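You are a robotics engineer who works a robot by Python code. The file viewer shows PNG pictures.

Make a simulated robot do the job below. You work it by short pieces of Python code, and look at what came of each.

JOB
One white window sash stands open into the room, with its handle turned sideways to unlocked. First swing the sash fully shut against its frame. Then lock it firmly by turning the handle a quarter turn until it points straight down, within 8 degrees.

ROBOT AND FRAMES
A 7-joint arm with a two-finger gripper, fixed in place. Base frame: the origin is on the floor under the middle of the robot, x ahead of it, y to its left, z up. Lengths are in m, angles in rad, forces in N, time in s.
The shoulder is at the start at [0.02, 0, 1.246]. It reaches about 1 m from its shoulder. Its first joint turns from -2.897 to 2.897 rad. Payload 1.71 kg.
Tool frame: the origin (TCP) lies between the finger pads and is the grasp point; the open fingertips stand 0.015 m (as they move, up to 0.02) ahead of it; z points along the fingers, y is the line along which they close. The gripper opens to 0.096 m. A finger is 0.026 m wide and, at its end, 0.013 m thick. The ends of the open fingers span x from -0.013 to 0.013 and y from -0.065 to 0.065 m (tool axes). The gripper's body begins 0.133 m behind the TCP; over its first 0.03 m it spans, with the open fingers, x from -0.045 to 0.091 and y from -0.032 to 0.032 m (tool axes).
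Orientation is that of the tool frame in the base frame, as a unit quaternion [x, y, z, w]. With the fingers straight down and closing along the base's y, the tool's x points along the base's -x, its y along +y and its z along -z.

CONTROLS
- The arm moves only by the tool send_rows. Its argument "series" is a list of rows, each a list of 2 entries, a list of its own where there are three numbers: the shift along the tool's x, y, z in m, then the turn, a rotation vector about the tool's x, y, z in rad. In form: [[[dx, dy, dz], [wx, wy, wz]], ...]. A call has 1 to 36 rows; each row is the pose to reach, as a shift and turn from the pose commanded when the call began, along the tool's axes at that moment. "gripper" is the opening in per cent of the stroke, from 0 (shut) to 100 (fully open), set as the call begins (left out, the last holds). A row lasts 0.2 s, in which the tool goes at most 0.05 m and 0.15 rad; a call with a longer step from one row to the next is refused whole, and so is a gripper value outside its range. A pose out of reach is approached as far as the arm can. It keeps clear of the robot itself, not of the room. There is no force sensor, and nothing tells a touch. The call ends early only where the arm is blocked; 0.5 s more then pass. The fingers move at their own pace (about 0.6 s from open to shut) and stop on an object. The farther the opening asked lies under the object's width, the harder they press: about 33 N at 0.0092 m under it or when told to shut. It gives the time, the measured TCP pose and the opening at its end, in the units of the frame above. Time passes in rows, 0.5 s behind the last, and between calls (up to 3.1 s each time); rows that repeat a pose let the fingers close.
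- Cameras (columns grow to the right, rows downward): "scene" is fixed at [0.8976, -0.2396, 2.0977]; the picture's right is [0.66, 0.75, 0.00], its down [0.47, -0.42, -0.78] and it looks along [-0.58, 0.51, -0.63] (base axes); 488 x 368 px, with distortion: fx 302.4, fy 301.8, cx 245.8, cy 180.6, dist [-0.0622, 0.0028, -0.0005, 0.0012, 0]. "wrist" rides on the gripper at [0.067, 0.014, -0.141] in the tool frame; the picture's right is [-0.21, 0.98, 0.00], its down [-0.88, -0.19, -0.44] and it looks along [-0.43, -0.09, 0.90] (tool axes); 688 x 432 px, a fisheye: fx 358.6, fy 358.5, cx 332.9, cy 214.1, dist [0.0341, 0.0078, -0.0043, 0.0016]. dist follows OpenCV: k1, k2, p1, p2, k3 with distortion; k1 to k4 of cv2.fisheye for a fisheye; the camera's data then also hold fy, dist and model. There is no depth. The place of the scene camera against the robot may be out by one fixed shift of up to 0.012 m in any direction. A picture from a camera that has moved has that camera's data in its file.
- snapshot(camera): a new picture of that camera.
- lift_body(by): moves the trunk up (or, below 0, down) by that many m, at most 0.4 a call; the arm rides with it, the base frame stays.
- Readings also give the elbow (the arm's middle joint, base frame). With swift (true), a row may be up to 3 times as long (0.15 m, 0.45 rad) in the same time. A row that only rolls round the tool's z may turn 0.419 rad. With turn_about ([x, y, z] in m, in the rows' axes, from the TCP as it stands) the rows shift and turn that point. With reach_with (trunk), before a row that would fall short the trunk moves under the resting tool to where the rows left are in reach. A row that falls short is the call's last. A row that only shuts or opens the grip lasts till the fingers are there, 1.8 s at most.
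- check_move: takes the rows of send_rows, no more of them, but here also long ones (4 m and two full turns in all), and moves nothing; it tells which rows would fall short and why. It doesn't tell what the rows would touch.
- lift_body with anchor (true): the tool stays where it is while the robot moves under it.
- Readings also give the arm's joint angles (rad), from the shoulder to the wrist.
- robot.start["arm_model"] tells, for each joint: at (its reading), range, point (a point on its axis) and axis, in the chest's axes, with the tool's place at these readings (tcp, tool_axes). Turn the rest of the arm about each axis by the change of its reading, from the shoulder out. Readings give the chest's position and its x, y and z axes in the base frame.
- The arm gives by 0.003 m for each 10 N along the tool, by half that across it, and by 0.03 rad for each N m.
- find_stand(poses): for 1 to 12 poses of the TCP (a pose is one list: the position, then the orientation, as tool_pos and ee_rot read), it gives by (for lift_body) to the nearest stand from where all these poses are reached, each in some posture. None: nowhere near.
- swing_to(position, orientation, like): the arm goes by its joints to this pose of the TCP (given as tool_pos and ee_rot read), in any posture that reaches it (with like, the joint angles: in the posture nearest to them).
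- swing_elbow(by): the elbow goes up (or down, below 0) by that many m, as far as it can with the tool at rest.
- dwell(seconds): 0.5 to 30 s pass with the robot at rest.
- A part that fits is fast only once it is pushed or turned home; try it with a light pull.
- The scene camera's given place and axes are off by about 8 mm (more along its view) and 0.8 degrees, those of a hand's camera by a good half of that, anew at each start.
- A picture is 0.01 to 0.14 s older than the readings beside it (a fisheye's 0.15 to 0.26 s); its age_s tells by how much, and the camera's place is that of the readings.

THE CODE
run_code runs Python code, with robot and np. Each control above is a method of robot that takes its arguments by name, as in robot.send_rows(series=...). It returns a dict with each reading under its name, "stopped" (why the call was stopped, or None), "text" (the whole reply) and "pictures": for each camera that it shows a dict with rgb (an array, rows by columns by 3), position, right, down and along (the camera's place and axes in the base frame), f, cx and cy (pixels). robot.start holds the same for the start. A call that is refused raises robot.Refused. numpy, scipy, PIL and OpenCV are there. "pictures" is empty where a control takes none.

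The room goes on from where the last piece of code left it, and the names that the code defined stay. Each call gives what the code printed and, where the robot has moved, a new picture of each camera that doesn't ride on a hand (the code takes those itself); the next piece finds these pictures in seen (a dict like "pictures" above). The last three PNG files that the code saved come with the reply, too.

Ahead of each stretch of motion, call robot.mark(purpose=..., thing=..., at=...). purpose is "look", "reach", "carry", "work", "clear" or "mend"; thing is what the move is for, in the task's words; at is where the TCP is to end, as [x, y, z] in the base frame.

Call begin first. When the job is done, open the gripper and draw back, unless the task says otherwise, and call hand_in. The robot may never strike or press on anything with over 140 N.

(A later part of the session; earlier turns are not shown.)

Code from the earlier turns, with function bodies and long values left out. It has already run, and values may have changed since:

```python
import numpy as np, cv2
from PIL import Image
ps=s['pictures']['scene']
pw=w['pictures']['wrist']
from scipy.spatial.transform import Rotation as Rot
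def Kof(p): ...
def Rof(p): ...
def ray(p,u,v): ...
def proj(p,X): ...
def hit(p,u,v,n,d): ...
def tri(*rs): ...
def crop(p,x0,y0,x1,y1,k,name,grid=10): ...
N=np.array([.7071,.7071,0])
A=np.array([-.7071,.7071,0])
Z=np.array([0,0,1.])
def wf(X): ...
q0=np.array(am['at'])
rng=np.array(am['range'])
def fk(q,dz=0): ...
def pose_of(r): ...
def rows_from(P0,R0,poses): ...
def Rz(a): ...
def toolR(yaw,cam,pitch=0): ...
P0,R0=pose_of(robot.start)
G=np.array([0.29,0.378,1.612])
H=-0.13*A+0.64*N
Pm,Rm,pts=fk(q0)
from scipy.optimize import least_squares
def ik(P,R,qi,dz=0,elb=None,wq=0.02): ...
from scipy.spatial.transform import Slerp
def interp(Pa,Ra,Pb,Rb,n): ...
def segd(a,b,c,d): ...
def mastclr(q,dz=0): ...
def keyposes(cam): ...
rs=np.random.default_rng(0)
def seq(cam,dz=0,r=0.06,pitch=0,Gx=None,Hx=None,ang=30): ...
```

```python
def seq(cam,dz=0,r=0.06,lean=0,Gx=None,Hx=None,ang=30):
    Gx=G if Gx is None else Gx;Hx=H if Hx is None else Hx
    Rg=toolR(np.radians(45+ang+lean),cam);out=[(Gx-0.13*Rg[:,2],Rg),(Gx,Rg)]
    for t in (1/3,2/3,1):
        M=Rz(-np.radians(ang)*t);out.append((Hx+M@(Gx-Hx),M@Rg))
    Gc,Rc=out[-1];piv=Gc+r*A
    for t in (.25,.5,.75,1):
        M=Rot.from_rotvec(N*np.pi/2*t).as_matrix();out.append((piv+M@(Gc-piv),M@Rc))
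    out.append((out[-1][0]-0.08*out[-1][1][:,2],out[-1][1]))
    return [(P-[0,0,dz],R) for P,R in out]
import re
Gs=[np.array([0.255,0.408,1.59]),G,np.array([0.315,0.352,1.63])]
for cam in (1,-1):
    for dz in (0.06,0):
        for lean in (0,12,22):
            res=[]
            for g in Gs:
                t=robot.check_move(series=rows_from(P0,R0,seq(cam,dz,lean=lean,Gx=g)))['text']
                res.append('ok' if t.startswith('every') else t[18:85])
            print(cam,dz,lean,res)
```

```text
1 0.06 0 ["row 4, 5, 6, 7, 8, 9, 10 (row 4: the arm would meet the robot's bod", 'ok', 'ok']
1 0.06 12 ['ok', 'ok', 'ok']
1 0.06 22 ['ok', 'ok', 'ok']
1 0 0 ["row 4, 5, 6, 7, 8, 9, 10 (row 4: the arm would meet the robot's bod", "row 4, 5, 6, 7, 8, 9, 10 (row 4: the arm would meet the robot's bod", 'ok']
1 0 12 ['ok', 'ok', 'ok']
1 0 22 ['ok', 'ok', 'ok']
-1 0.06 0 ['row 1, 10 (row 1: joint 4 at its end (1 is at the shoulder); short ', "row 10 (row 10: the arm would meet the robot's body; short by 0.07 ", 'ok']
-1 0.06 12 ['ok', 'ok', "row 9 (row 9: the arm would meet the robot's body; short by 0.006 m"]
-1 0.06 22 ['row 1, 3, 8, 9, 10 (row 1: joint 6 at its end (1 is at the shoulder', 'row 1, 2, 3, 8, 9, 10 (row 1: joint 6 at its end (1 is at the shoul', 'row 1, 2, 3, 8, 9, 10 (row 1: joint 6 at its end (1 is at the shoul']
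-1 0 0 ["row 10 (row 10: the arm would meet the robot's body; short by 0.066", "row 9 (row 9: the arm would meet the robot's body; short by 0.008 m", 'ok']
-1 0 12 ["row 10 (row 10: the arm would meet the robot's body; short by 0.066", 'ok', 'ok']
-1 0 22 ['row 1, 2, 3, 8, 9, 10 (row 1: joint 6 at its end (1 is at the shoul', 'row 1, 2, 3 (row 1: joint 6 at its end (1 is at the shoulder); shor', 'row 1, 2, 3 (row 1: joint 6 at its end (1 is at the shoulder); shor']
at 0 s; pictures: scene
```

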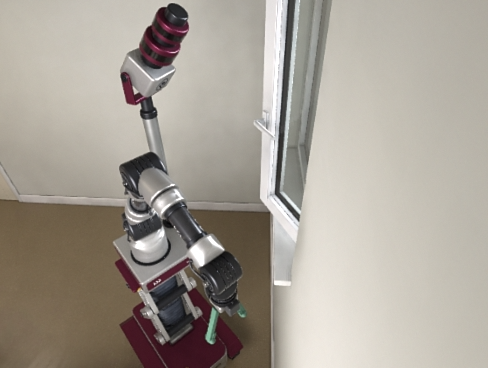

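```python
def ease(n):
    # trapezoid-like progress
    t=(np.arange(n)+.5)/n; v=np.minimum(1,np.minimum(t,1-t)/0.22); return np.cumsum(v)/v.sum()
def line(Pa,Ra,Pb,Rb,n):
    sl=Slerp([0,1],Rot.from_matrix([Ra,Rb])); return [(Pa+(Pb-Pa)*t,sl(min(t,1)).as_matrix()) for t in ease(n)]
cmd=[P0.copy(),R0.copy()]
def go(poses,**k):
    r=robot.send_rows(series=rows_from(cmd[0],cmd[1],poses),**k)
    cmd[0],cmd[1]=poses[-1][0].copy(),poses[-1][1].copy()
    print(r['text']); P,R=pose_of(r)
    print('err pos',P-cmd[0],'rot',Rot.from_matrix(R@cmd[1].T).as_rotvec(),'stopped',r['stopped']); return r
Rg=toolR(np.radians(90),1);Ppre=G-0.13*Rg[:,2]
path=line(P0,R0,Ppre,Rg,17)
t=robot.check_move(series=rows_from(P0,R0,path+seq(1,lean=15)[1:]))['text'];print(t)
if t.startswith('every'):
    robot.mark(purpose='reach',thing='window handle',at=list(map(float,Ppre)))
    r1=go(path,gripper=70)
    w1=robot.snapshot(camera='wrist')['pictures']['wrist']; s1=robot.snapshot(camera='scene')['pictures']['scene']
    Image.fromarray(w1['rgb']).resize((1376,864),Image.LANCZOS).save('w.png')
    Image.fromarray(s1['rgb']).resize((1464,1104),Image.LANCZOS).save('s.png')
```

```text
every row is in reach
time_s: 4.7
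tool_pos: [0.2865, 0.2466, 1.6117]
ee_rot: [0.001, 0.706, 0.709, -0.001]
grip_width: 0.0668
joint angles: [0.253, -0.347, 0.143, 2.093, 1.6, 1.693, -0.194]
elbow: [-0.0775, 0.0294, 1.6375]
joints allow a turn about the tool's z of: [3.142, -2.793]
trunk travel left (down, up): [-0.325, 0.061]
chest position: [0.0194, 0.0001, 1.2456]
chest axes: [[0.9999, 0.0, -0.0163], [0.0, 1.0, -0.0001], [0.0163, 0.0001, 0.9999]]
err pos [-0.0035 -0.0014 -0.0003] rot [0.0042 0.0028 0.    ] stopped None
at 5 s; pictures: scene, w.png, s.png
```

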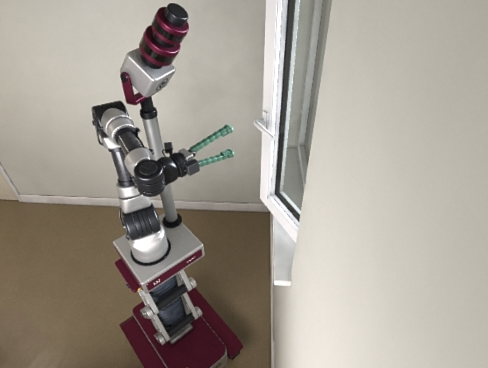

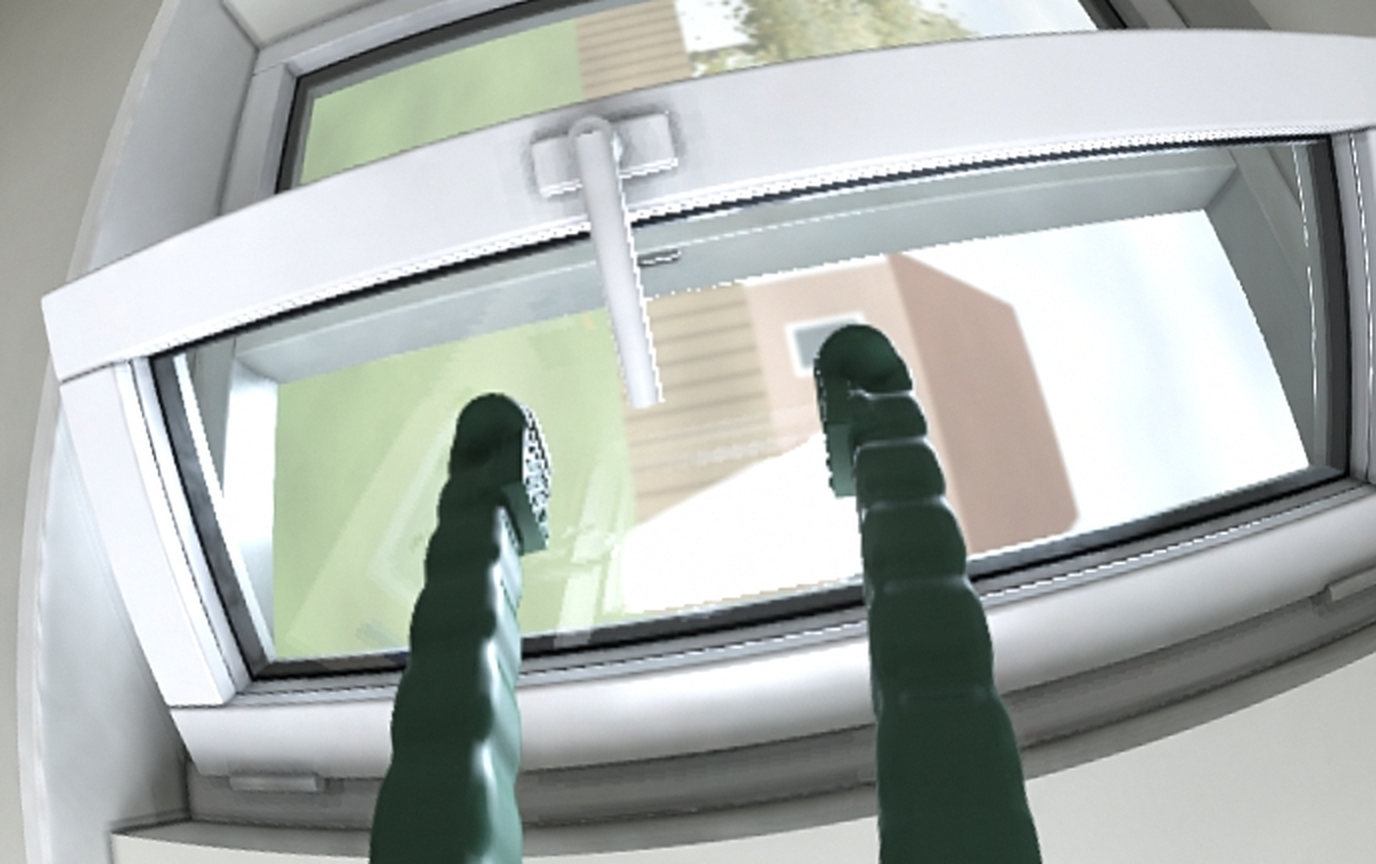

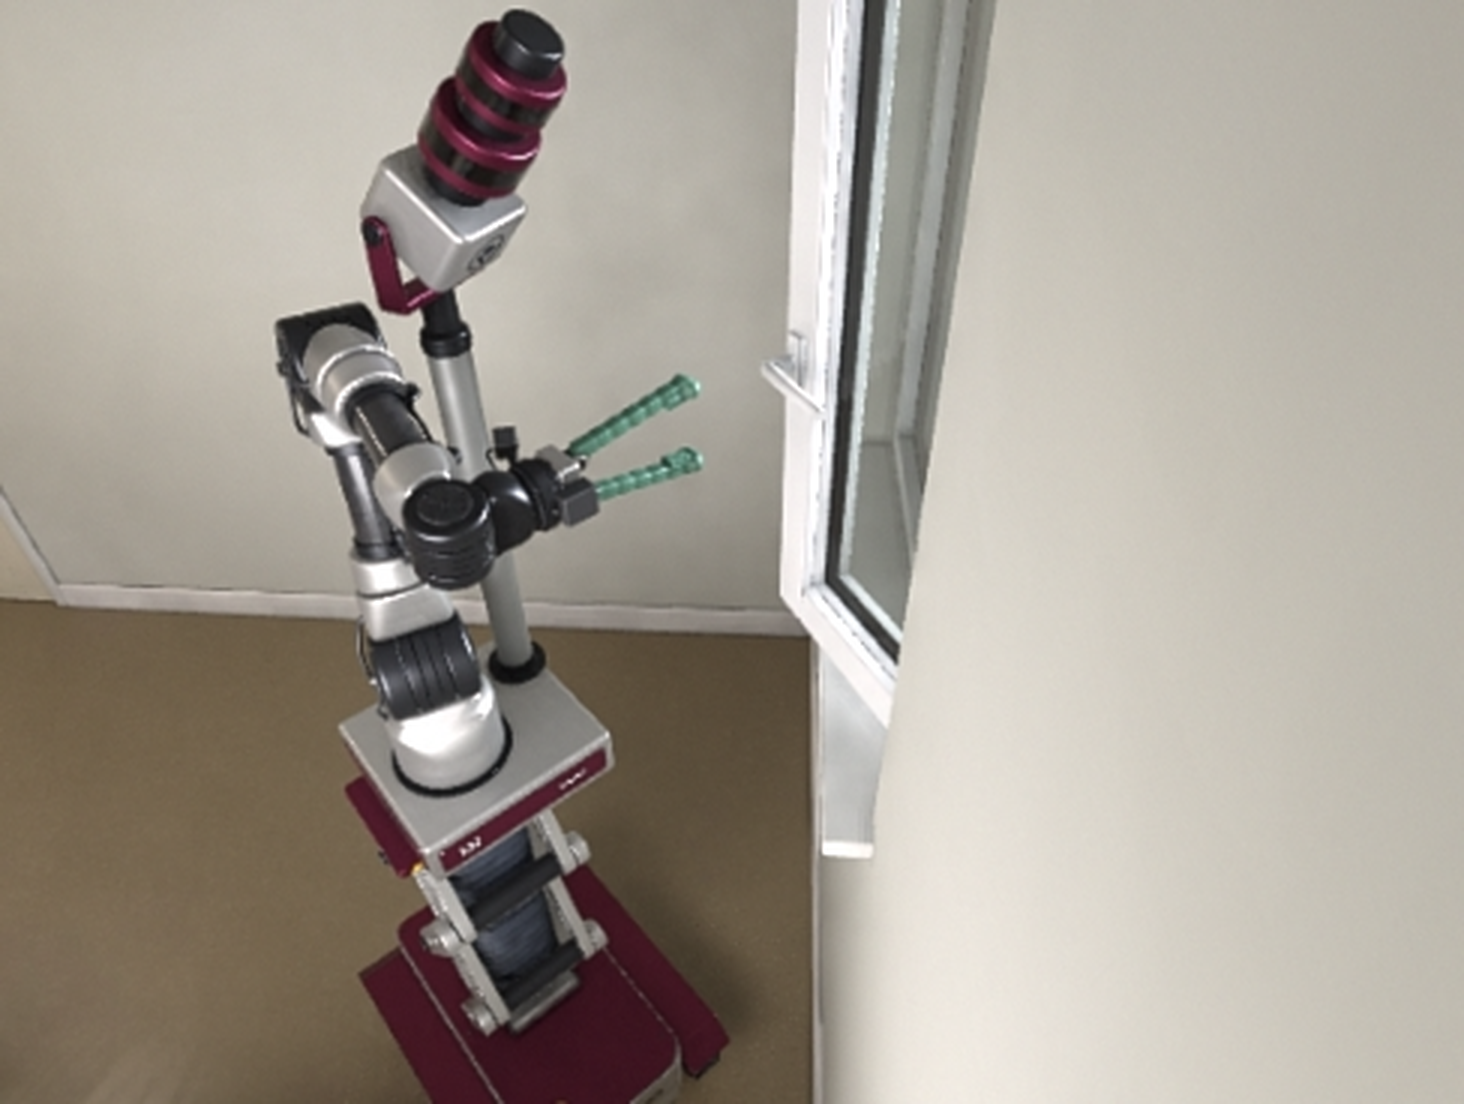

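```python
w1=robot.snapshot(camera='wrist')['pictures']['wrist']
print({a:b for a,b in w1.items() if a!='rgb'})
crop(w1,250,40,370,215,6,'a.png')
crop(w1,0,130,200,432,4,'b.png',20)
crop(s1,200,105,290,170,12,'c.png')
P1,R1=pose_of(r1)
print(proj(s1,[P1+R1@[0,sg*0.041,zz] for zz in (0.005,0.017) for sg in (1,-1)]))
print(proj(w1,[P1+R1@[0,sg*0.041,zz] for zz in (0.005,0.017) for sg in (1,-1)])*2)
```

```text
{'position': array([0.2202, 0.1055, 1.6253]), 'right': array([ 0.2064, -0.0044,  0.9784]), 'down': array([ 0.8754, -0.4458, -0.1866]), 'along': array([ 0.437 ,  0.8951, -0.0881]), 'f': 358.6, 'cx': 332.9, 'cy': 214.1, 'fy': 358.5, 'dist': array([ 0.0341,  0.0078, -0.0043,  0.0016]), 'model': 'fisheye', 'age_s': 0.188}
[[233.8243 130.9861]
 [234.4998 154.0383]
 [236.9453 129.635 ]
 [237.4482 152.6087]]
[[844.1054 374.4477]
 [492.9837 440.6628]
 [832.842  355.4054]
 [503.2143 418.3557]]
at 5 s; pictures: a.png, b.png, c.png
```

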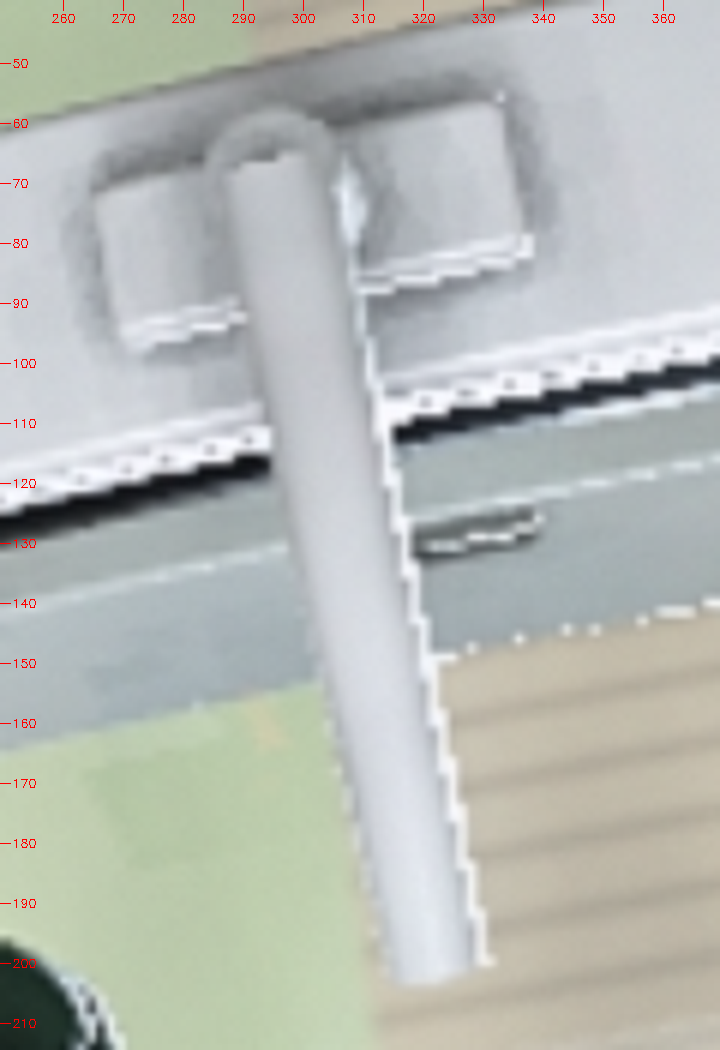

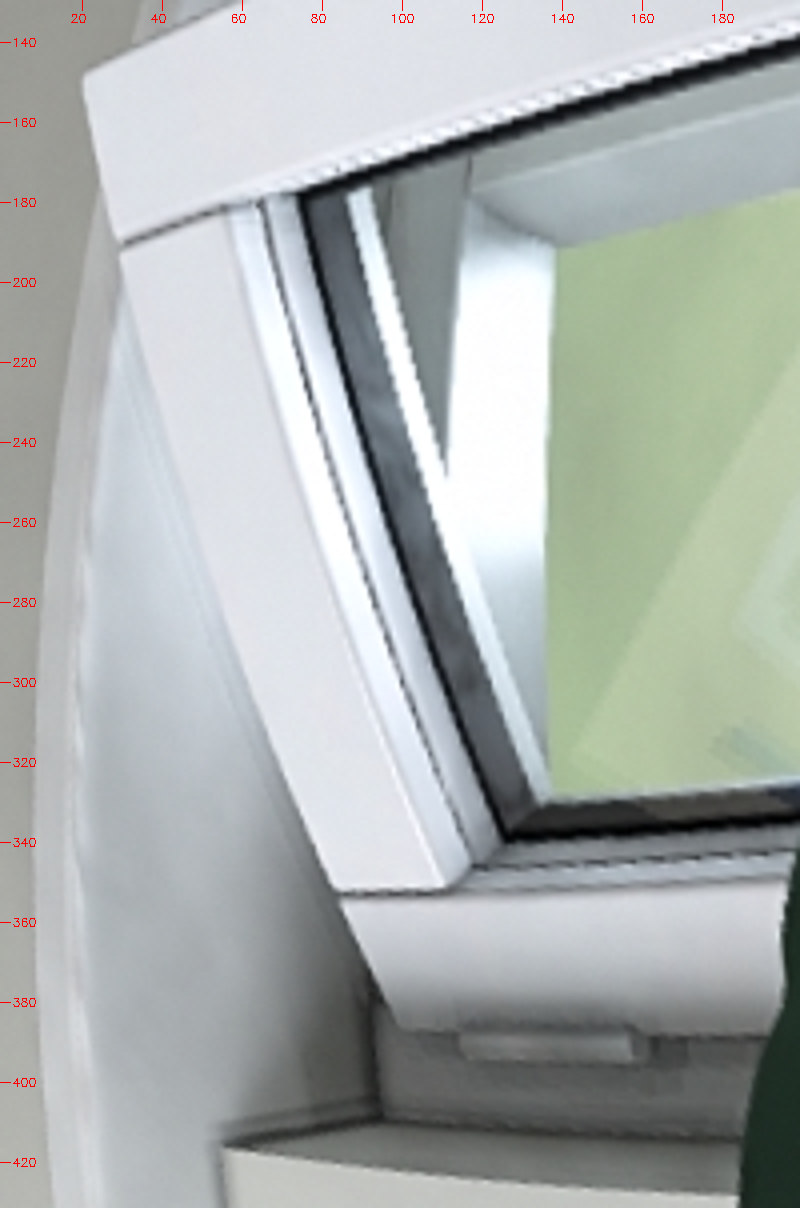

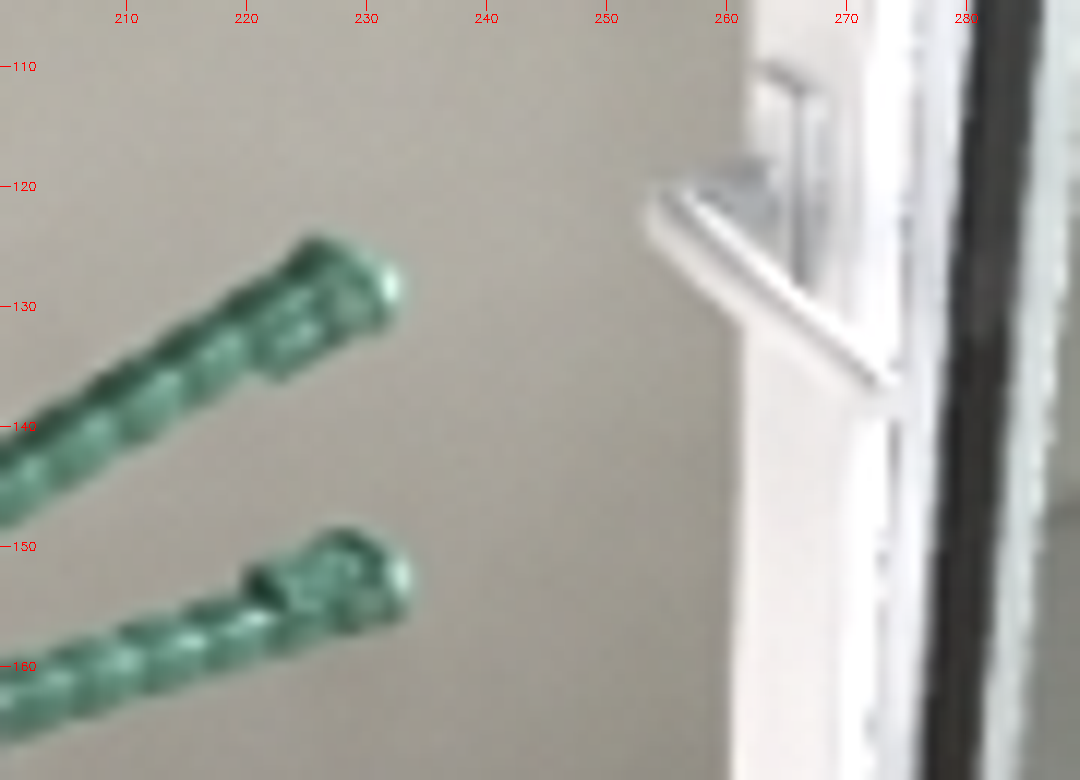

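```python
crop(w1,540,0,688,432,3,'a.png',20)
crop(w1,90,0,330,130,5,'b.png',20)
crop(ps,195,295,260,355,12,'c.png')
import copy
def adj(p,d,tool=None):
    q=dict(p);M=Rot.from_rotvec(Rof(p)@d[3:]).as_matrix()
    q['position']=p['position']+Rof(p)@d[:3]
    for k in('right','down','along'): q[k]=M@p[k]
    return q
names='psi nw zs asill nsill Cx Cy z0 th W hs hz ho hl arev nf afar'.split()
x0=dict(psi=np.pi/4,nw=.585,zs=1.175,asill=-.215,nsill=.526,Cx=.2,Cy=.45,z0=1.21,th=np.radians(75),W=.38,hs=.03,hz=1.6,ho=.05,hl=.125,arev=-.155,nf=.66,afar=.65)
def model(x):
    m=dict(zip(names,x[12:]));n=np.array([np.cos(m['psi']),np.sin(m['psi']),0]);a=np.array([-n[1],n[0],0])
    sn=np.array([np.cos(m['th']),np.sin(m['th']),0]);su=np.array([sn[1],-sn[0],0]);C=np.array([m['Cx'],m['Cy'],m['z0']])
    return m,n,a,sn,su,C
def lined(p,uv,X,d):
    o,r=ray(p,*uv);nn=np.cross(X-o,d);nn/=np.linalg.norm(nn);return nn@r*p['f']
extra=[]
def res(x,verbose=False):
    S=adj(ps,x[:6]);W0=adj(pw,x[6:12]);W1=adj(w1,x[6:12]);m,n,a,sn,su,C=model(x);e=[]
    def pt(p,X,uv,s=1,nm=''):
        d=proj(p,X)[0]-uv;e.extend(d/s)
        if verbose:print(nm,uv,d.round(1))
    def ln(p,uv,X,dd,s=1,nm=''):
        d=lined(p,uv,X,dd);e.append(d/s)
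        if verbose:print(nm,uv,round(d,1))
    pt(S,P1+R1@[0,.041,.017],(232.5,128.5),1,'f');pt(S,P1+R1@[0,-.041,.017],(233.5,152.5),1,'f')
    pt(S,P0+R0@[0,-.056,.012],(210.5,341),2,'f0');pt(S,P0+R0@[0,.056,.012],(243.5,314.5),2,'f0')
    pt(W1,P1+R1@[0,.041,.010],(430,177),5,'fw');pt(W1,P1+R1@[0,-.041,.010],(246,212),5,'fw')
    pt(S,C,(259.5,198),.7,'C');pt(W1,C,(20.5,148.5),1,'C')
    ln(S,(295,242.5),C,su,.7,'bot');ln(S,(275,216.5),C,su,1,'bot');ln(S,(265.3,5),C,Z,.7,'edge');ln(S,(262.3,100),C,Z,.7,'edge')
    ln(W1,(250,61),C,Z,1,'edge');ln(W1,(349,39.5),C,Z,1,'edge');ln(W1,(560,14.5),C,Z,1.5,'edge')
    ln(W1,(84.5,352.5),C,su,1,'bot');ln(W1,(30,191),C,su,1,'bot');pt(W1,C+su*m['W'],(99,387),1.5,'Ch')
    hp=C+su*m['hs'];hp[2]=m['hz']
    pt(W1,hp-sn*0.009,(301,75.5),1.5,'rose');pt(S,hp-sn*.009+Z*0.034,(264.2,111),1.5,'rosetop')
    pt(W1,hp-sn*m['ho']-su*.005,(294.5,65),2,'l0');pt(S,hp-sn*m['ho']-su*.005,(255,121.5),.8,'l0')
    pt(W1,hp-sn*m['ho']+su*m['hl'],(323,202),1,'l1');pt(S,hp-sn*m['ho']+su*m['hl'],(273.7,137.7),.8,'l1')
    Sc=a*m['asill']+n*m['nsill']+Z*m['zs'];pt(S,Sc,(273.8,280),1,'sill');pt(W0,Sc,(634,52),2,'sill')
    Sw=a*m['asill']+n*m['nw']+Z*m['zs'];pt(S,Sw,(290.7,280.7),1,'sillw');pt(W0,Sw,(665,98),3,'sillw')
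    ln(S,(273.3,220),Sc,a,1,'sillf')
    for uv in((269.7,213),(270.3,295),(270.7,366)):ln(S,uv,n*(m['nw']-.012),a,1.5,'floor')
    for uv in((445,0),(265,257.5),(350,130)):ln(W0,uv,n*(m['nw']-.012),a,2.5,'floor')
    Rv=a*m['arev']+n*m['nw']+Z*m['zs'];pt(W1,Rv,(55.5,416),2,'rev');ln(S,(295,242.5),Rv,Z,1,'rev');ln(S,(331.3,2),Rv,Z,1,'rev')
    pt(W1,a*m['arev']+n*m['nf']+Z*m['zs'],(94,410),2,'revf')
    pt(W1,a*m['afar']+n*m['nf']+Z*m['zs'],(130,24),3,'far');pt(S,a*m['afar']+n*m['nf']+Z*m['zs'],(297,147.5),1.5,'far')
    for f in extra:f(x,pt,ln)
    e.extend(x[:3]/.008);e.extend(x[3:6]/.01);e.extend(x[6:9]/.003);e.extend(x[9:12]/.006)
    return np.array(e)
o=least_squares(res,np.r_[np.zeros(12),[x0[k] for k in names]],loss='soft_l1',x_scale=0.01);X=o.x
res(X,True);sd=np.sqrt(np.diag(np.linalg.inv(o.jac.T@o.jac)))
print(X[:12]);
for k,v,d in zip(names,X[12:],sd[12:]):print(k,round(v,4),round(d,4))
m,n,a,sn,su,C=model(X);print(np.degrees([m['psi'],m['th']]))
W1=adj(w1,X[6:12]);Ch=C+su*m['W'];print('Ch',Ch,Ch@a,Ch@n)
for off in(0,0.005,0.01):
    for uv in((115,390.5),(160,391.5),(667,293)):
        h=hit(W1,*uv,sn,sn@C-off);print(off,h,(h-C)@su,h@a,h@n)
```

```text
f (232.5, 128.5) [-0.6 -0.4]
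f (233.5, 152.5) [-0.7 -1.3]
f0 (210.5, 341) [ 1.9 -2. ]
f0 (243.5, 314.5) [-0.8 -1.1]
fw (430, 177) [-14.9   6.9]
fw (246, 212) [4.  3.1]
C (259.5, 198) [-0.2 -0.6]
C (20.5, 148.5) [ 0.  -0.3]
bot (295, 242.5) 0.2
bot (275, 216.5) -0.4
edge (265.3, 5) -0.2
edge (262.3, 100) -0.2
edge (250, 61) -0.8
edge (349, 39.5) 0.7
edge (560, 14.5) -0.5
bot (84.5, 352.5) -0.6
bot (30, 191) -0.6
Ch (99, 387) [ 1.1 -0.5]
rose (301, 75.5) [-0.2  0.2]
rosetop (264.2, 111) [-0.2  0.9]
l0 (294.5, 65) [ 0.2 -1.1]
l0 (255, 121.5) [0.3 0.5]
l1 (323, 202) [ 0.4 -0.2]
l1 (273.7, 137.7) [-0.1  0.8]
sill (273.8, 280) [0.5 0.5]
sill (634, 52) [ 0.3 -1. ]
sillw (290.7, 280.7) [0.  0.5]
sillw (665, 98) [0.8 0.9]
sillf (273.3, 220) -0.1
floor (269.7, 213) -0.1
floor (270.3, 295) 0.1
floor (270.7, 366) 0.3
floor (445, 0) 1.6
floor (265, 257.5) 1.0
floor (350, 130) -0.0
rev (55.5, 416) [-0.2  0.2]
rev (295, 242.5) -0.1
rev (331.3, 2) 0.1
revf (94, 410) [ 0.3 -0.3]
far (130, 24) [-0.8  0.2]
far (297, 147.5) [-0.4 -0.2]
[ 0.0073  0.002   0.004  -0.0023  0.0066  0.0096  0.0015  0.0011 -0.0058
  0.0053 -0.004  -0.0014]
psi 0.7805 0.007
nw 0.5957 0.0034
zs 1.1617 0.0051
asill -0.2025 0.0051
nsill 0.5387 0.0035
Cx 0.212 0.0028
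Cy 0.4628 0.0049
z0 1.2042 0.0064
th 1.303 0.0091
W 0.3556 0.006
hs 0.0285 0.0016
hz 1.5924 0.0024
ho 0.0392 0.0031
hl 0.1183 0.0021
arev -0.1694 0.0062
nf 0.6781 0.0064
afar 0.66 0.0159
[44.7175 74.6566]
Ch [0.5549 0.3687 1.2042] -0.12845510118407713 0.6537402689627558
0 [0.5609 0.3671 1.2319] 0.3617957994532377 -0.13381932680346262 0.6568297196461659
0 [0.5611 0.367  1.3152] 0.3619652626621614 -0.13396617609429393 0.6569142954403452
0 [0.5591 0.3676 2.0204] 0.359925364803553 -0.1321984912038247 0.6558962220630478
0.005 [0.556  0.3632 1.2375] 0.35807574069431153 -0.13309109192294888 0.6506403326709747
0.005 [0.5561 0.3632 1.3197] 0.3582427708196413 -0.13323583281159315 0.6507236941604174
0.005 [0.5542 0.3637 2.0148] 0.35623216098198135 -0.13149352761936905 0.649720237865184
0.01 [0.5511 0.3594 1.2432] 0.35435568193538525 -0.13236285704243492 0.6444509456957834
0.01 [0.5512 0.3593 1.3242] 0.35452027897712113 -0.13250548952889235 0.6445330928804898
0.01 [0.5493 0.3599 2.0091] 0.35253895716040956 -0.13078856403491326 0.64354425366732
at 5 s; pictures: a.png, b.png, c.png
```

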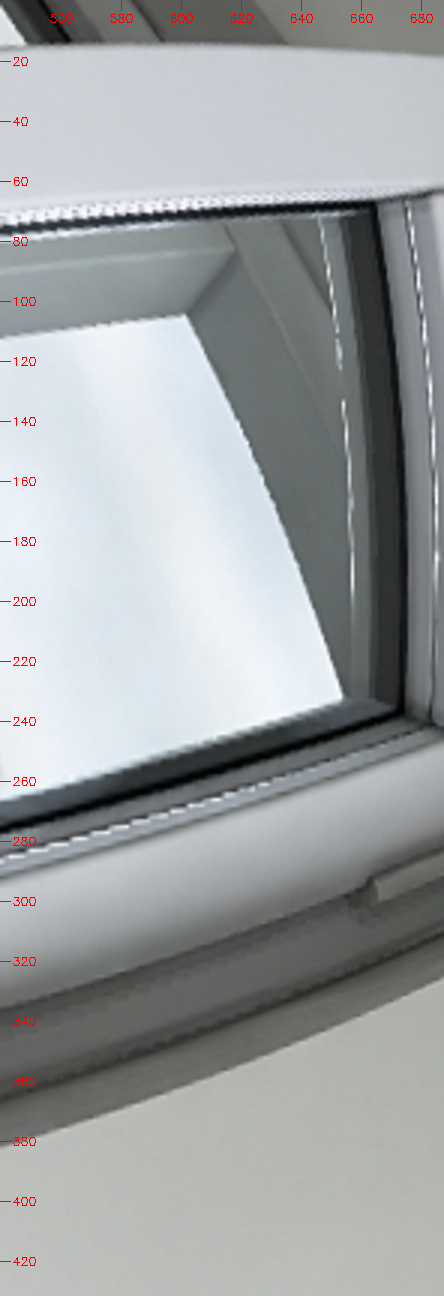

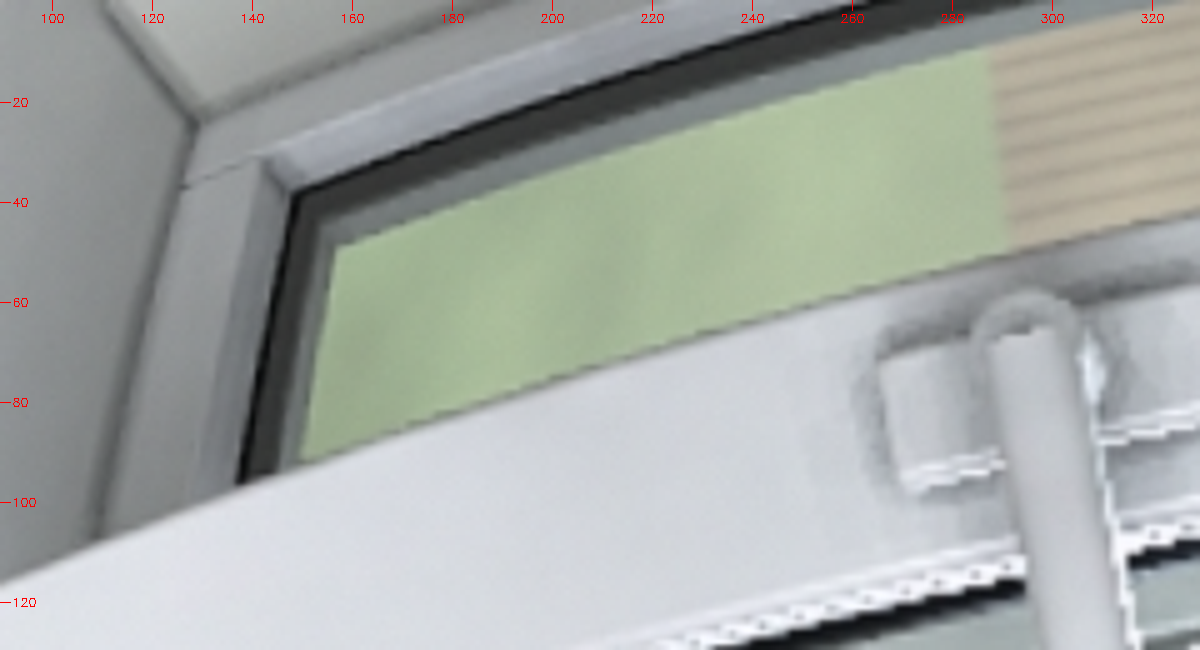

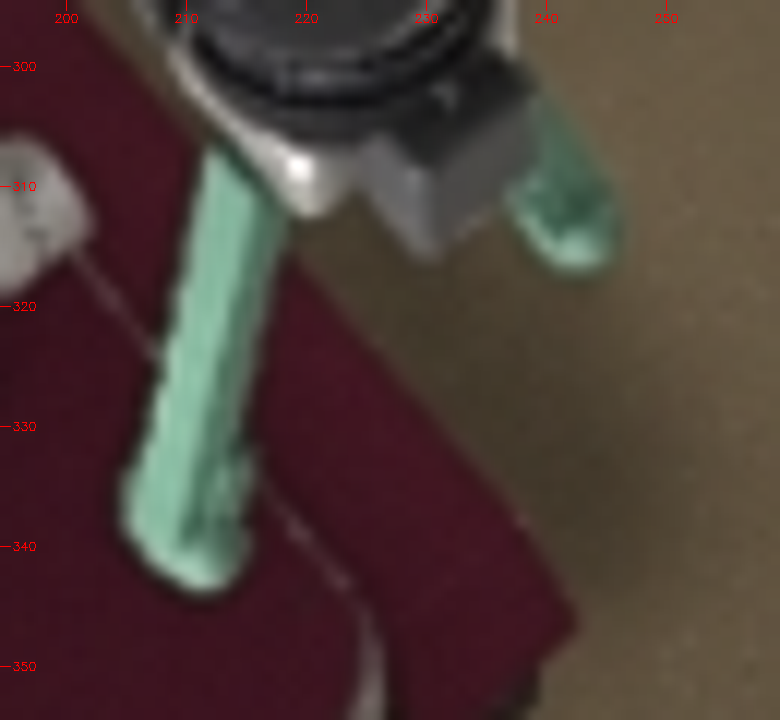

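```python
def geom(X,r=0.075,deep=0.003):
    m,n,a,sn,su,C=model(X);piv=C+su*m['hs']-sn*m['ho'];piv[2]=m['hz']
    Hh=C+su*(m['W']+0.004)-sn*0.003;Hh[2]=m['hz']
    return piv,piv+su*r+sn*deep,Hh,m['th']-m['psi'],n
piv,Gp,Hh,ang,n=geom(X);print(piv,Gp,Hh,np.degrees(ang))
def rest(Gp,Rg,piv,Hh,ang,n):
    out=[]
    for t in np.arange(1,7)/6:
        M=Rz(-ang*t);out.append((Hh+M@(Gp-Hh),M@Rg))
    Gc,Rc=out[-1];pc=Hh+M@(piv-Hh)
    for t in np.arange(1,9)/8:
        M=Rot.from_rotvec(n*np.radians(94)*t).as_matrix();out.append((pc+M@(Gc-pc),M@Rc))
    out.append((out[-1][0]-0.08*out[-1][1][:,2],out[-1][1]));return out
path=line(cmd[0],cmd[1],Gp,Rg,9)
t=robot.check_move(series=rows_from(cmd[0],cmd[1],path+rest(Gp,Rg,piv,Hh,ang,n)))['text'];print(t)
for le in (5,10):
    Rg2=toolR(np.radians(90+le),1);print(le,robot.check_move(series=rows_from(cmd[0],cmd[1],line(cmd[0],cmd[1],Gp,Rg2,9)+rest(Gp,Rg2,piv,Hh,ang,n)))['text'])
if t.startswith('every'):
    robot.mark(purpose='reach',thing='window handle',at=list(map(float,Gp)))
    r2=go(path,gripper=55)
    w2=robot.snapshot(camera='wrist')['pictures']['wrist']; s2=robot.snapshot(camera='scene')['pictures']['scene']
    Image.fromarray(w2['rgb']).resize((1376,864),Image.LANCZOS).save('w.png')
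    crop(s2,215,80,305,170,11,'c.png')
```

```text
[0.2291 0.4174 1.5924] [0.3022 0.4005 1.5924] [0.558  0.3647 1.5924] 29.93918933808694
would fall short: row 19, 20, 21, 22, 23, 24 (row 19: joint 1 at its end (1 is at the shoulder); short by 0.017 m and 0.209 rad; another posture of the arm reaches the last pose; with reach_with the robot looks for a place from which the rows are in reach)
5 would fall short: row 19, 20, 21, 22, 23, 24 (row 19: joint 1 at its end (1 is at the shoulder); short by 0.017 m and 0.209 rad; another posture of the arm reaches the last pose; with reach_with the robot looks for a place from which the rows are in reach)
10 would fall short: row 18, 19, 20, 21, 22, 23, 24 (row 18: joint 5 at its end (1 is at the shoulder); short by 0.003 m and 0.035 rad; another posture of the arm reaches the last pose; with reach_with the robot looks for a place from which the rows are in reach)
at 5 s; pictures: scene
```

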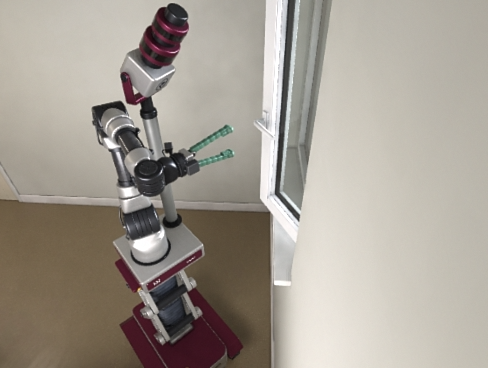

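```python
import time
t0=time.time()
for dz in (0,0.055,-0.06):
    for lean in (0,5,10,15,25):
        out=[]
        for r in (0.055,0.07,0.085):
            piv,Gp,Hh,ang,n=geom(X,r)
            Rg2=toolR(np.radians(74.7+lean),1)
            ps_=line(cmd[0],cmd[1],Gp,Rg2,9)+rest(Gp,Rg2,piv,Hh,ang,n)
            ps_=[(P-[0,0,dz],R) for P,R in ps_]
            t=robot.check_move(series=rows_from(cmd[0],cmd[1],ps_))['text']
            out.append('OK' if t.startswith('every') else re.sub(r', ','.',t[22:t.index('(row')])+t[t.index('(row')+8:][:28])
        print(dz,lean,out)
print(time.time()-t0)
```

```text
0 0 ['24  the arm would meet the robo', '19.24  the arm would meet the robo', '19.24  the arm would meet the robo']
0 5 ['19.24  the arm would meet the robo', '19.24  the arm would meet the robo', '18.19.20.21.22.23.24  joint 1 at its end (1 is at']
0 10 ['18.19.20.21.22.23.24  joint 1 at its end (1 is at', '18.19.20.21.22.23.24  joint 1 at its end (1 is at', '19.20.21.22.23.24  joint 1 at its end (1 is at']
0 15 ['18.19.20.21.22.23.24  joint 1 at its end (1 is at', '19.20.21.22.23.24  joint 1 at its end (1 is at', '19.20.21.22.23.24  joint 1 at its end (1 is at']
0 25 ['18.19.20.21.22.23.24  joint 1 at its end (1 is at', '18.19.20.21.22.23.24  joint 5 at its end (1 is at', '19.20.21.22.23.24  joint 5 at its end (1 is at']
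0.055 0 ['15.16.24  the arm would meet the robo', '16  the arm would meet the robo', '16.17.18.19.20.21.22.23.24  joint 1 at its end (1 is at']
0.055 5 ['15.17  joint 1 at its end (1 is at', '16.17.18.19.20.21.22.23.24  joint 1 at its end (1 is at', '17.18.19.20.21.22.23.24  joint 1 at its end (1 is at']
0.055 10 ['16.17.18.19.20.21.22.23.24  joint 1 at its end (1 is at', '17.18.19.20.21.22.23.24  joint 1 at its end (1 is at', '17.18.19.20.21.22.23.24  joint 1 at its end (1 is at']
0.055 15 ['17.18.19.20.21.22.23.24  joint 1 at its end (1 is at', '17.18.19.20.21.22.23.24  joint 1 at its end (1 is at', '18.19.20.21.22.23.24  joint 1 at its end (1 is at']
0.055 25 ['18.19.20.21.22.23.24  joint 5 at its end (1 is at', '18.19.20.21.22.23.24  joint 5 at its end (1 is at', '18.19.20.21.22.23.24  joint 5 at its end (1 is at']
-0.06 0 ['OK', 'OK', '21  the arm would meet the robo']
-0.06 5 ['21  the arm would meet the robo', 'OK', '21  the arm would meet the robo']
-0.06 10 ['20.24  the arm would meet the robo', '20.24  the arm would meet the robo', '24  the arm would meet the robo']
-0.06 15 ['19.20.21.22.24  joint 1 at its end (1 is at', '20.21.22.24  joint 1 at its end (1 is at', '20.21.22.23.24  joint 1 at its end (1 is at']
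-0.06 25 ['19.20.21.22.23.24  joint 1 at its end (1 is at', '19.20.21.22.23.24  joint 1 at its end (1 is at', '19.20.21.22.23.24  joint 1 at its end (1 is at']
18.4554283618927
at 5 s; pictures: scene
```

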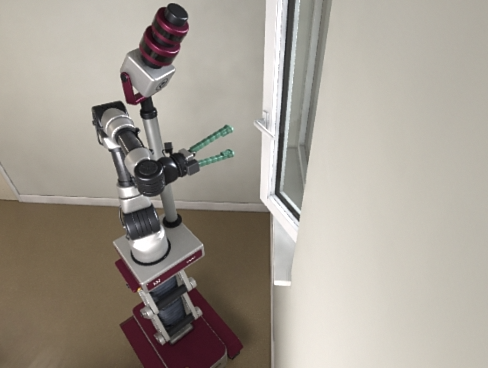

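```python
q1=np.array(r1['joint angles']);print(fk(q1)[0],P1,fk(q1)[2][3])
def manifold(P,R,qs,dz=0,step=0.2,nmax=30):
    # walk the self-motion both ways, ignoring limits
    def err(q):
        p,r,_=fk(q,dz);return np.r_[p-P,Rot.from_matrix(r@R.T).as_rotvec()]
    def J(q):
        e=err(q);return np.stack([(err(q+np.eye(7)[i]*1e-5)-e)/1e-5 for i in range(7)],1)
    def fix(q):
        for _ in range(30):
            e=err(q)
            if np.linalg.norm(e)<1e-5:break
            d=-np.linalg.pinv(J(q))@e;q=q+d*min(1,0.3/np.abs(d).max())
        return q
    qs=fix(qs);L=[qs]
    for sg in (1,-1):
        q=qs.copy();v0=None;l=[]
        for k in range(nmax):
            v=np.linalg.svd(J(q))[2][-1]
            if v0 is None: v=v*sg*np.sign(v[0])
            elif v@v0<0:v=-v
            v0=v;q=fix(q+v*step);l.append(q)
        L=L+l if sg==1 else l[::-1]+L
    return L
piv,Gp,Hh,ang,n=geom(X,0.075)
rs_=rest(Gp,Rg,piv,Hh,ang,n)
q=np.array([-1.5,-0.3,-1.2,2.0,1.5,1.0,0])
for nm,(P,R) in (('grasp',(Gp,Rg)),('shut',rs_[5]),('half',rs_[9]),('turned',rs_[13])):
    L=manifold(P,R,q,step=0.45,nmax=9);q=L[9];print(nm)
    for l in L:
        print('  ',l.round(2),fk(l)[2][3].round(2),round(mastclr(l),3))
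```

```text
[0.2598 0.2465 1.6163] [0.2865 0.2466 1.6117] [-0.0775  0.0306  1.6377]
grasp
   [-2.45 -0.97 -0.94  1.99 -0.86  0.22  1.68] [ 0.28 -0.18  1.49] 0.183
   [-2.4  -0.92 -0.96  1.99 -0.53  0.17  1.38] [ 0.27 -0.18  1.51] 0.18
   [-2.37 -0.88 -0.98  1.99 -0.21  0.15  1.08] [ 0.25 -0.18  1.52] 0.178
   [-2.34 -0.85 -0.99  1.99  0.12  0.15  0.77] [ 0.24 -0.18  1.53] 0.176
   [-2.31 -0.81 -1.01  1.99  0.45  0.16  0.47] [ 0.23 -0.18  1.54] 0.173
   [-2.27 -0.77 -1.02  1.99  0.77  0.2   0.17] [ 0.21 -0.18  1.55] 0.169
   [-2.2  -0.69 -1.05  1.99  1.08  0.28 -0.1 ] [ 0.19 -0.18  1.57] 0.163
   [-2.07 -0.55 -1.07  1.99  1.34  0.45 -0.27] [ 0.14 -0.16  1.6 ] 0.15
   [-1.84 -0.38 -1.03  1.99  1.51  0.69 -0.34] [ 0.09 -0.12  1.63] 0.114
   [-1.54 -0.25 -0.88  1.99  1.6   0.87 -0.34] [ 0.05 -0.07  1.64] 0.072
   [-1.21 -0.18 -0.63  1.99  1.65  0.98 -0.34] [ 0.03 -0.05  1.65] 0.043
   [-0.87 -0.15 -0.35  1.99  1.68  1.05 -0.33] [ 0.01 -0.03  1.65] 0.024
   [-0.54 -0.14 -0.06  1.99  1.71  1.11 -0.32] [ 0.01 -0.01  1.65] 0.009
   [-0.2  -0.14  0.23  1.99  1.73  1.16 -0.31] [-0.    0.    1.65] -0.006
   [ 0.14 -0.16  0.52  1.99  1.76  1.23 -0.3 ] [-0.01  0.02  1.65] -0.023
   [ 0.47 -0.21  0.79  1.99  1.8   1.32 -0.28] [-0.02  0.05  1.65] -0.047
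   [ 0.8  -0.32  0.99  1.99  1.87  1.47 -0.24] [-0.03  0.1   1.64] -0.079
   [ 1.06 -0.49  1.07  1.99  1.98  1.69 -0.16] [-0.04  0.17  1.61] -0.064
   [ 1.27 -0.69  1.04  1.99  2.15  1.93 -0.02] [-0.02  0.24  1.57] -0.02
shut
   [-3.01 -0.93 -1.07  1.87  4.05  0.95 -3.38] [ 0.33 -0.01  1.5 ] 0.161
   [-2.86 -0.71 -1.19  1.87  4.07  0.72 -3.14] [ 0.27 -0.03  1.56] 0.143
   [-2.74 -0.5  -1.29  1.87  3.99  0.53 -2.87] [ 0.2  -0.04  1.6 ] 0.108
   [-2.64 -0.34 -1.35  1.87  3.82  0.39 -2.55] [ 0.15 -0.03  1.63] 0.07
   [-2.55 -0.23 -1.37  1.87  3.58  0.32 -2.21] [ 0.11 -0.01  1.64] 0.038
   [-2.45 -0.14 -1.36  1.87  3.32  0.28 -1.88] [ 0.08 -0.    1.65] 0.013
   [-2.3  -0.08 -1.26  1.87  3.11  0.28 -1.61] [0.06 0.01 1.65] -0.006
   [-2.04 -0.04 -1.04  1.87  2.98  0.28 -1.45] [0.05 0.02 1.65] -0.017
   [-1.72 -0.03 -0.74  1.87  2.92  0.29 -1.38] [0.04 0.02 1.65] -0.023
   [-1.4  -0.02 -0.42  1.87  2.89  0.29 -1.34] [0.04 0.02 1.65] -0.025
   [-1.08 -0.02 -0.11  1.87  2.87  0.29 -1.31] [0.04 0.02 1.65] -0.028
   [-0.76 -0.02  0.2   1.87  2.85  0.29 -1.29] [0.03 0.03 1.65] -0.03
   [-0.44 -0.02  0.52  1.87  2.83  0.3  -1.26] [0.03 0.03 1.65] -0.032
   [-0.12 -0.03  0.83  1.87  2.79  0.3  -1.21] [0.03 0.03 1.65] -0.035
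   [ 0.2  -0.05  1.12  1.87  2.73  0.31 -1.13] [0.02 0.03 1.65] -0.042
   [ 0.44 -0.1   1.32  1.87  2.61  0.34 -0.96] [0.01 0.05 1.65] -0.057
   [ 0.59 -0.2   1.37  1.87  2.42  0.41 -0.69] [-0.02  0.07  1.64] -0.083
   [ 0.72 -0.37  1.34  1.87  2.27  0.56 -0.39] [-0.06  0.12  1.62] -0.084
   [ 0.85 -0.59  1.25  1.87  2.21  0.76 -0.12] [-0.09  0.18  1.59] -0.071
half
   [-1.88  1.52 -2.28  2.07  2.73  1.24  1.35] [-0.08  0.39  1.29] -0.034
   [-2.03  1.32 -2.1   2.07  2.71  1.12  1.06] [-0.12  0.36  1.37] -0.055
   [-2.15  1.09 -1.95  2.07  2.74  1.    0.75] [-0.14  0.31  1.45] -0.071
   [-2.24  0.86 -1.81  2.07  2.8   0.89  0.43] [-0.14  0.26  1.52] -0.064
   [-2.29  0.63 -1.67  2.07  2.91  0.82  0.09] [-0.11  0.2   1.57] -0.067
   [-2.3   0.43 -1.52  2.07  3.04  0.78 -0.24] [-0.06  0.15  1.61] -0.068
   [-2.22  0.26 -1.31  2.07  3.15  0.77 -0.52] [-0.02  0.11  1.63] -0.082
   [-2.02  0.16 -1.03  2.07  3.23  0.77 -0.7 ] [0.01 0.09 1.64] -0.07
   [-1.74  0.11 -0.7   2.07  3.27  0.78 -0.8 ] [0.03 0.08 1.64] -0.055
   [-1.44  0.1  -0.37  2.07  3.29  0.79 -0.86] [0.04 0.07 1.64] -0.044
   [-1.13  0.09 -0.05  2.07  3.31  0.79 -0.91] [0.05 0.07 1.64] -0.035
   [-0.82  0.09  0.28  2.07  3.32  0.8  -0.95] [0.06 0.06 1.64] -0.026
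   [-0.52  0.11  0.61  2.07  3.34  0.81 -1.  ] [0.07 0.06 1.64] -0.016
   [-0.23  0.14  0.94  2.07  3.37  0.82 -1.08] [0.09 0.05 1.64] 0.001
   [ 0.01  0.23  1.25  2.07  3.42  0.85 -1.23] [0.12 0.04 1.64] 0.032
   [ 0.12  0.39  1.48  2.07  3.49  0.91 -1.46] [0.18 0.02 1.62] 0.083
   [ 0.12  0.62  1.66  2.07  3.55  1.   -1.76] [0.25 0.01 1.58] 0.137
   [ 0.06  0.87  1.81  2.07  3.57  1.13 -2.07] [0.32 0.02 1.51] 0.152
   [-0.04  1.12  1.96  2.07  3.55  1.25 -2.37] [0.37 0.05 1.44] 0.16
turned
   [-2.18  1.47 -2.07  2.    2.73  0.65  1.96] [-0.18  0.35  1.31] -0.07
   [-2.26  1.31 -1.94  2.    2.91  0.58  1.62] [-0.2   0.32  1.36] -0.064
   [-2.31  1.16 -1.83  2.    3.11  0.55  1.28] [-0.2   0.29  1.42] -0.055
   [-2.35  1.   -1.71  2.    3.31  0.57  0.93] [-0.19  0.27  1.47] -0.05
   [-2.36  0.83 -1.58  2.    3.5   0.62  0.59] [-0.17  0.24  1.52] -0.053
   [-2.35  0.65 -1.42  2.    3.65  0.71  0.27] [-0.13  0.2   1.56] -0.065
   [-2.25  0.47 -1.19  2.    3.73  0.82  0.01] [-0.08  0.17  1.6 ] -0.068
   [-2.06  0.34 -0.89  2.    3.77  0.92 -0.18] [-0.03  0.15  1.62] -0.068
   [-1.81  0.27 -0.56  2.    3.78  0.99 -0.3 ] [0.01 0.14 1.63] -0.078
   [-1.53  0.24 -0.23  2.    3.78  1.04 -0.38] [0.03 0.13 1.63] -0.067
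   [-1.24  0.24  0.11  2.    3.77  1.09 -0.45] [0.06 0.13 1.63] -0.049
   [-0.96  0.26  0.44  2.    3.77  1.14 -0.53] [0.08 0.12 1.63] -0.025
   [-0.69  0.31  0.78  2.    3.75  1.2  -0.63] [0.12 0.12 1.62] 0.008
   [-0.46  0.42  1.1   2.    3.72  1.29 -0.76] [0.17 0.11 1.61] 0.056
   [-0.33  0.6   1.37  2.    3.65  1.41 -0.96] [0.23 0.11 1.57] 0.114
   [-0.3   0.84  1.59  2.    3.54  1.53 -1.2 ] [0.29 0.13 1.52] 0.128
   [-0.33  1.08  1.77  2.    3.4   1.62 -1.48] [0.34 0.15 1.44] 0.137
   [-0.41  1.32  1.95  2.    3.24  1.67 -1.76] [0.36 0.19 1.36] 0.138
   [-0.52  1.53  2.13  2.    3.07  1.68 -2.04] [0.35 0.23 1.28] 0.13
at 5 s; pictures: none, as the robot has not moved
```

```python
dOff=P1-fk(q1)[0];print(dOff,P0-Pm)
m,n,a,sn,su,C=model(X)
for back in (0.15,0.10,0.07):
  for lean in (15,):
    Rt=toolR(np.radians(74.7+lean),1);Pt=Gp-back*Rt[:,2]
    L=manifold(Pt-dOff*0.5,Rt,np.array([1.2,0.6,2.3,2.1,1.5,0.5,-0.3]),step=0.3,nmax=4)
    print('back',back,'lean',lean,Pt)
    for qt in L:
        dev=0;cl=9;zz=[];rot=0
        for t in np.linspace(0,1,21):
            p,r,pts=fk(q1+(qt-q1)*t);p=p+dOff
            cl=min(cl,(piv-p)@sn-0.02);zz.append(p-(P1+(Pt-P1)*t));rot=max(rot,np.linalg.norm(Rot.from_matrix(r@Rt.T).as_rotvec()))
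        zz=np.array(zz);print('  ',qt.round(2),fk(qt)[2][3].round(2),'dev',zz[np.argmax(np.linalg.norm(zz,axis=1))].round(3),'clr',round(cl,3),'rot',round(rot,2))
```

```text
[ 0.0267  0.0001 -0.0046] [ 0.0216  0.0004 -0.009 ]
back 0.15 lean 15 [0.3014 0.2505 1.5924]
   [1.21 1.03 2.35 2.1  0.23 0.41 0.71] [ 0.16 -0.3   1.48] dev [ 0.028  0.078 -0.266] clr 0.039 rot 0.86
   [1.27 0.98 2.33 2.1  0.44 0.44 0.51] [ 0.14 -0.3   1.49] dev [ 0.043  0.08  -0.247] clr 0.035 rot 0.77
   [1.34 0.91 2.31 2.1  0.64 0.49 0.33] [ 0.12 -0.29  1.51] dev [ 0.058  0.08  -0.227] clr 0.032 rot 0.68
   [1.43 0.84 2.29 2.1  0.84 0.57 0.16] [ 0.09 -0.28  1.53] dev [ 0.073  0.075 -0.206] clr 0.033 rot 0.59
   [1.54 0.74 2.27 2.1  1.02 0.69 0.01] [ 0.06 -0.25  1.56] dev [ 0.085  0.067 -0.184] clr 0.038 rot 0.51
   [ 1.68  0.64  2.27  2.1   1.16  0.83 -0.1 ] [ 0.02 -0.22  1.58] dev [ 0.093  0.056 -0.162] clr 0.047 rot 0.44
   [ 1.86  0.53  2.31  2.1   1.28  0.99 -0.17] [-0.   -0.18  1.61] dev [ 0.098  0.045 -0.143] clr 0.057 rot 0.38
   [ 2.06  0.43  2.39  2.1   1.36  1.14 -0.21] [-0.02 -0.14  1.62] dev [ 0.099  0.035 -0.128] clr 0.065 rot 0.34
   [ 2.28  0.36  2.5   2.1   1.43  1.26 -0.24] [-0.04 -0.1   1.63] dev [ 0.1    0.026 -0.117] clr 0.071 rot 0.32
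back 0.1 lean 15 [0.3017 0.3005 1.5924]
   [1.12 0.94 2.31 2.09 0.33 0.31 0.61] [ 0.18 -0.27  1.51] dev [ 0.034  0.071 -0.264] clr 0.01 rot 0.8
   [1.17 0.89 2.29 2.09 0.55 0.34 0.41] [ 0.16 -0.26  1.52] dev [ 0.046  0.075 -0.244] clr 0.007 rot 0.71
   [1.23 0.84 2.28 2.09 0.76 0.39 0.23] [ 0.14 -0.26  1.53] dev [ 0.059  0.077 -0.224] clr 0.005 rot 0.63
   [1.32 0.77 2.26 2.09 0.95 0.47 0.06] [ 0.11 -0.25  1.55] dev [ 0.072  0.073 -0.202] clr 0.006 rot 0.54
   [ 1.43  0.68  2.26  2.09  1.13  0.59 -0.08] [ 0.08 -0.23  1.58] dev [ 0.083  0.066 -0.179] clr 0.011 rot 0.46
   [ 1.58  0.57  2.27  2.09  1.27  0.74 -0.17] [ 0.05 -0.2   1.6 ] dev [ 0.09   0.056 -0.157] clr 0.02 rot 0.39
   [ 1.77  0.47  2.33  2.09  1.37  0.9  -0.22] [ 0.02 -0.16  1.62] dev [ 0.094  0.046 -0.139] clr 0.03 rot 0.35
   [ 1.98  0.38  2.43  2.09  1.45  1.03 -0.25] [-0.01 -0.12  1.63] dev [ 0.095  0.037 -0.126] clr 0.04 rot 0.32
   [ 2.2   0.33  2.57  2.09  1.5   1.15 -0.26] [-0.02 -0.09  1.64] dev [ 0.097  0.03  -0.118] clr 0.047 rot 0.3
back 0.07 lean 15 [0.3018 0.3305 1.5924]
   [1.06 0.89 2.27 2.08 0.4  0.26 0.54] [ 0.19 -0.24  1.52] dev [ 0.037  0.068 -0.26 ] clr -0.009 rot 0.77
   [1.1  0.85 2.26 2.08 0.62 0.29 0.35] [ 0.18 -0.24  1.53] dev [ 0.048  0.073 -0.241] clr -0.012 rot 0.68
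   [1.16 0.8  2.25 2.08 0.83 0.34 0.16] [ 0.16 -0.24  1.54] dev [ 0.06   0.075 -0.22 ] clr -0.014 rot 0.59
   [ 1.24  0.73  2.24  2.08  1.03  0.42 -0.01] [ 0.13 -0.23  1.56] dev [ 0.072  0.073 -0.197] clr -0.013 rot 0.5
   [ 1.35  0.63  2.23  2.08  1.2   0.54 -0.14] [ 0.1  -0.21  1.58] dev [ 0.082  0.066 -0.174] clr -0.007 rot 0.42
   [ 1.51  0.53  2.26  2.08  1.34  0.69 -0.22] [ 0.06 -0.18  1.61] dev [ 0.089  0.056 -0.153] clr 0.002 rot 0.36
   [ 1.7   0.43  2.33  2.08  1.43  0.84 -0.26] [ 0.03 -0.15  1.62] dev [ 0.091  0.046 -0.136] clr 0.012 rot 0.32
   [ 1.91  0.35  2.44  2.08  1.5   0.97 -0.28] [ 0.01 -0.11  1.63] dev [ 0.093  0.039 -0.124] clr 0.021 rot 0.29
   [ 2.14  0.3   2.58  2.08  1.55  1.08 -0.28] [-0.01 -0.08  1.64] dev [ 0.095  0.032 -0.117] clr 0.028 rot 0.28
at 5 s; pictures: none, as the robot has not moved
```

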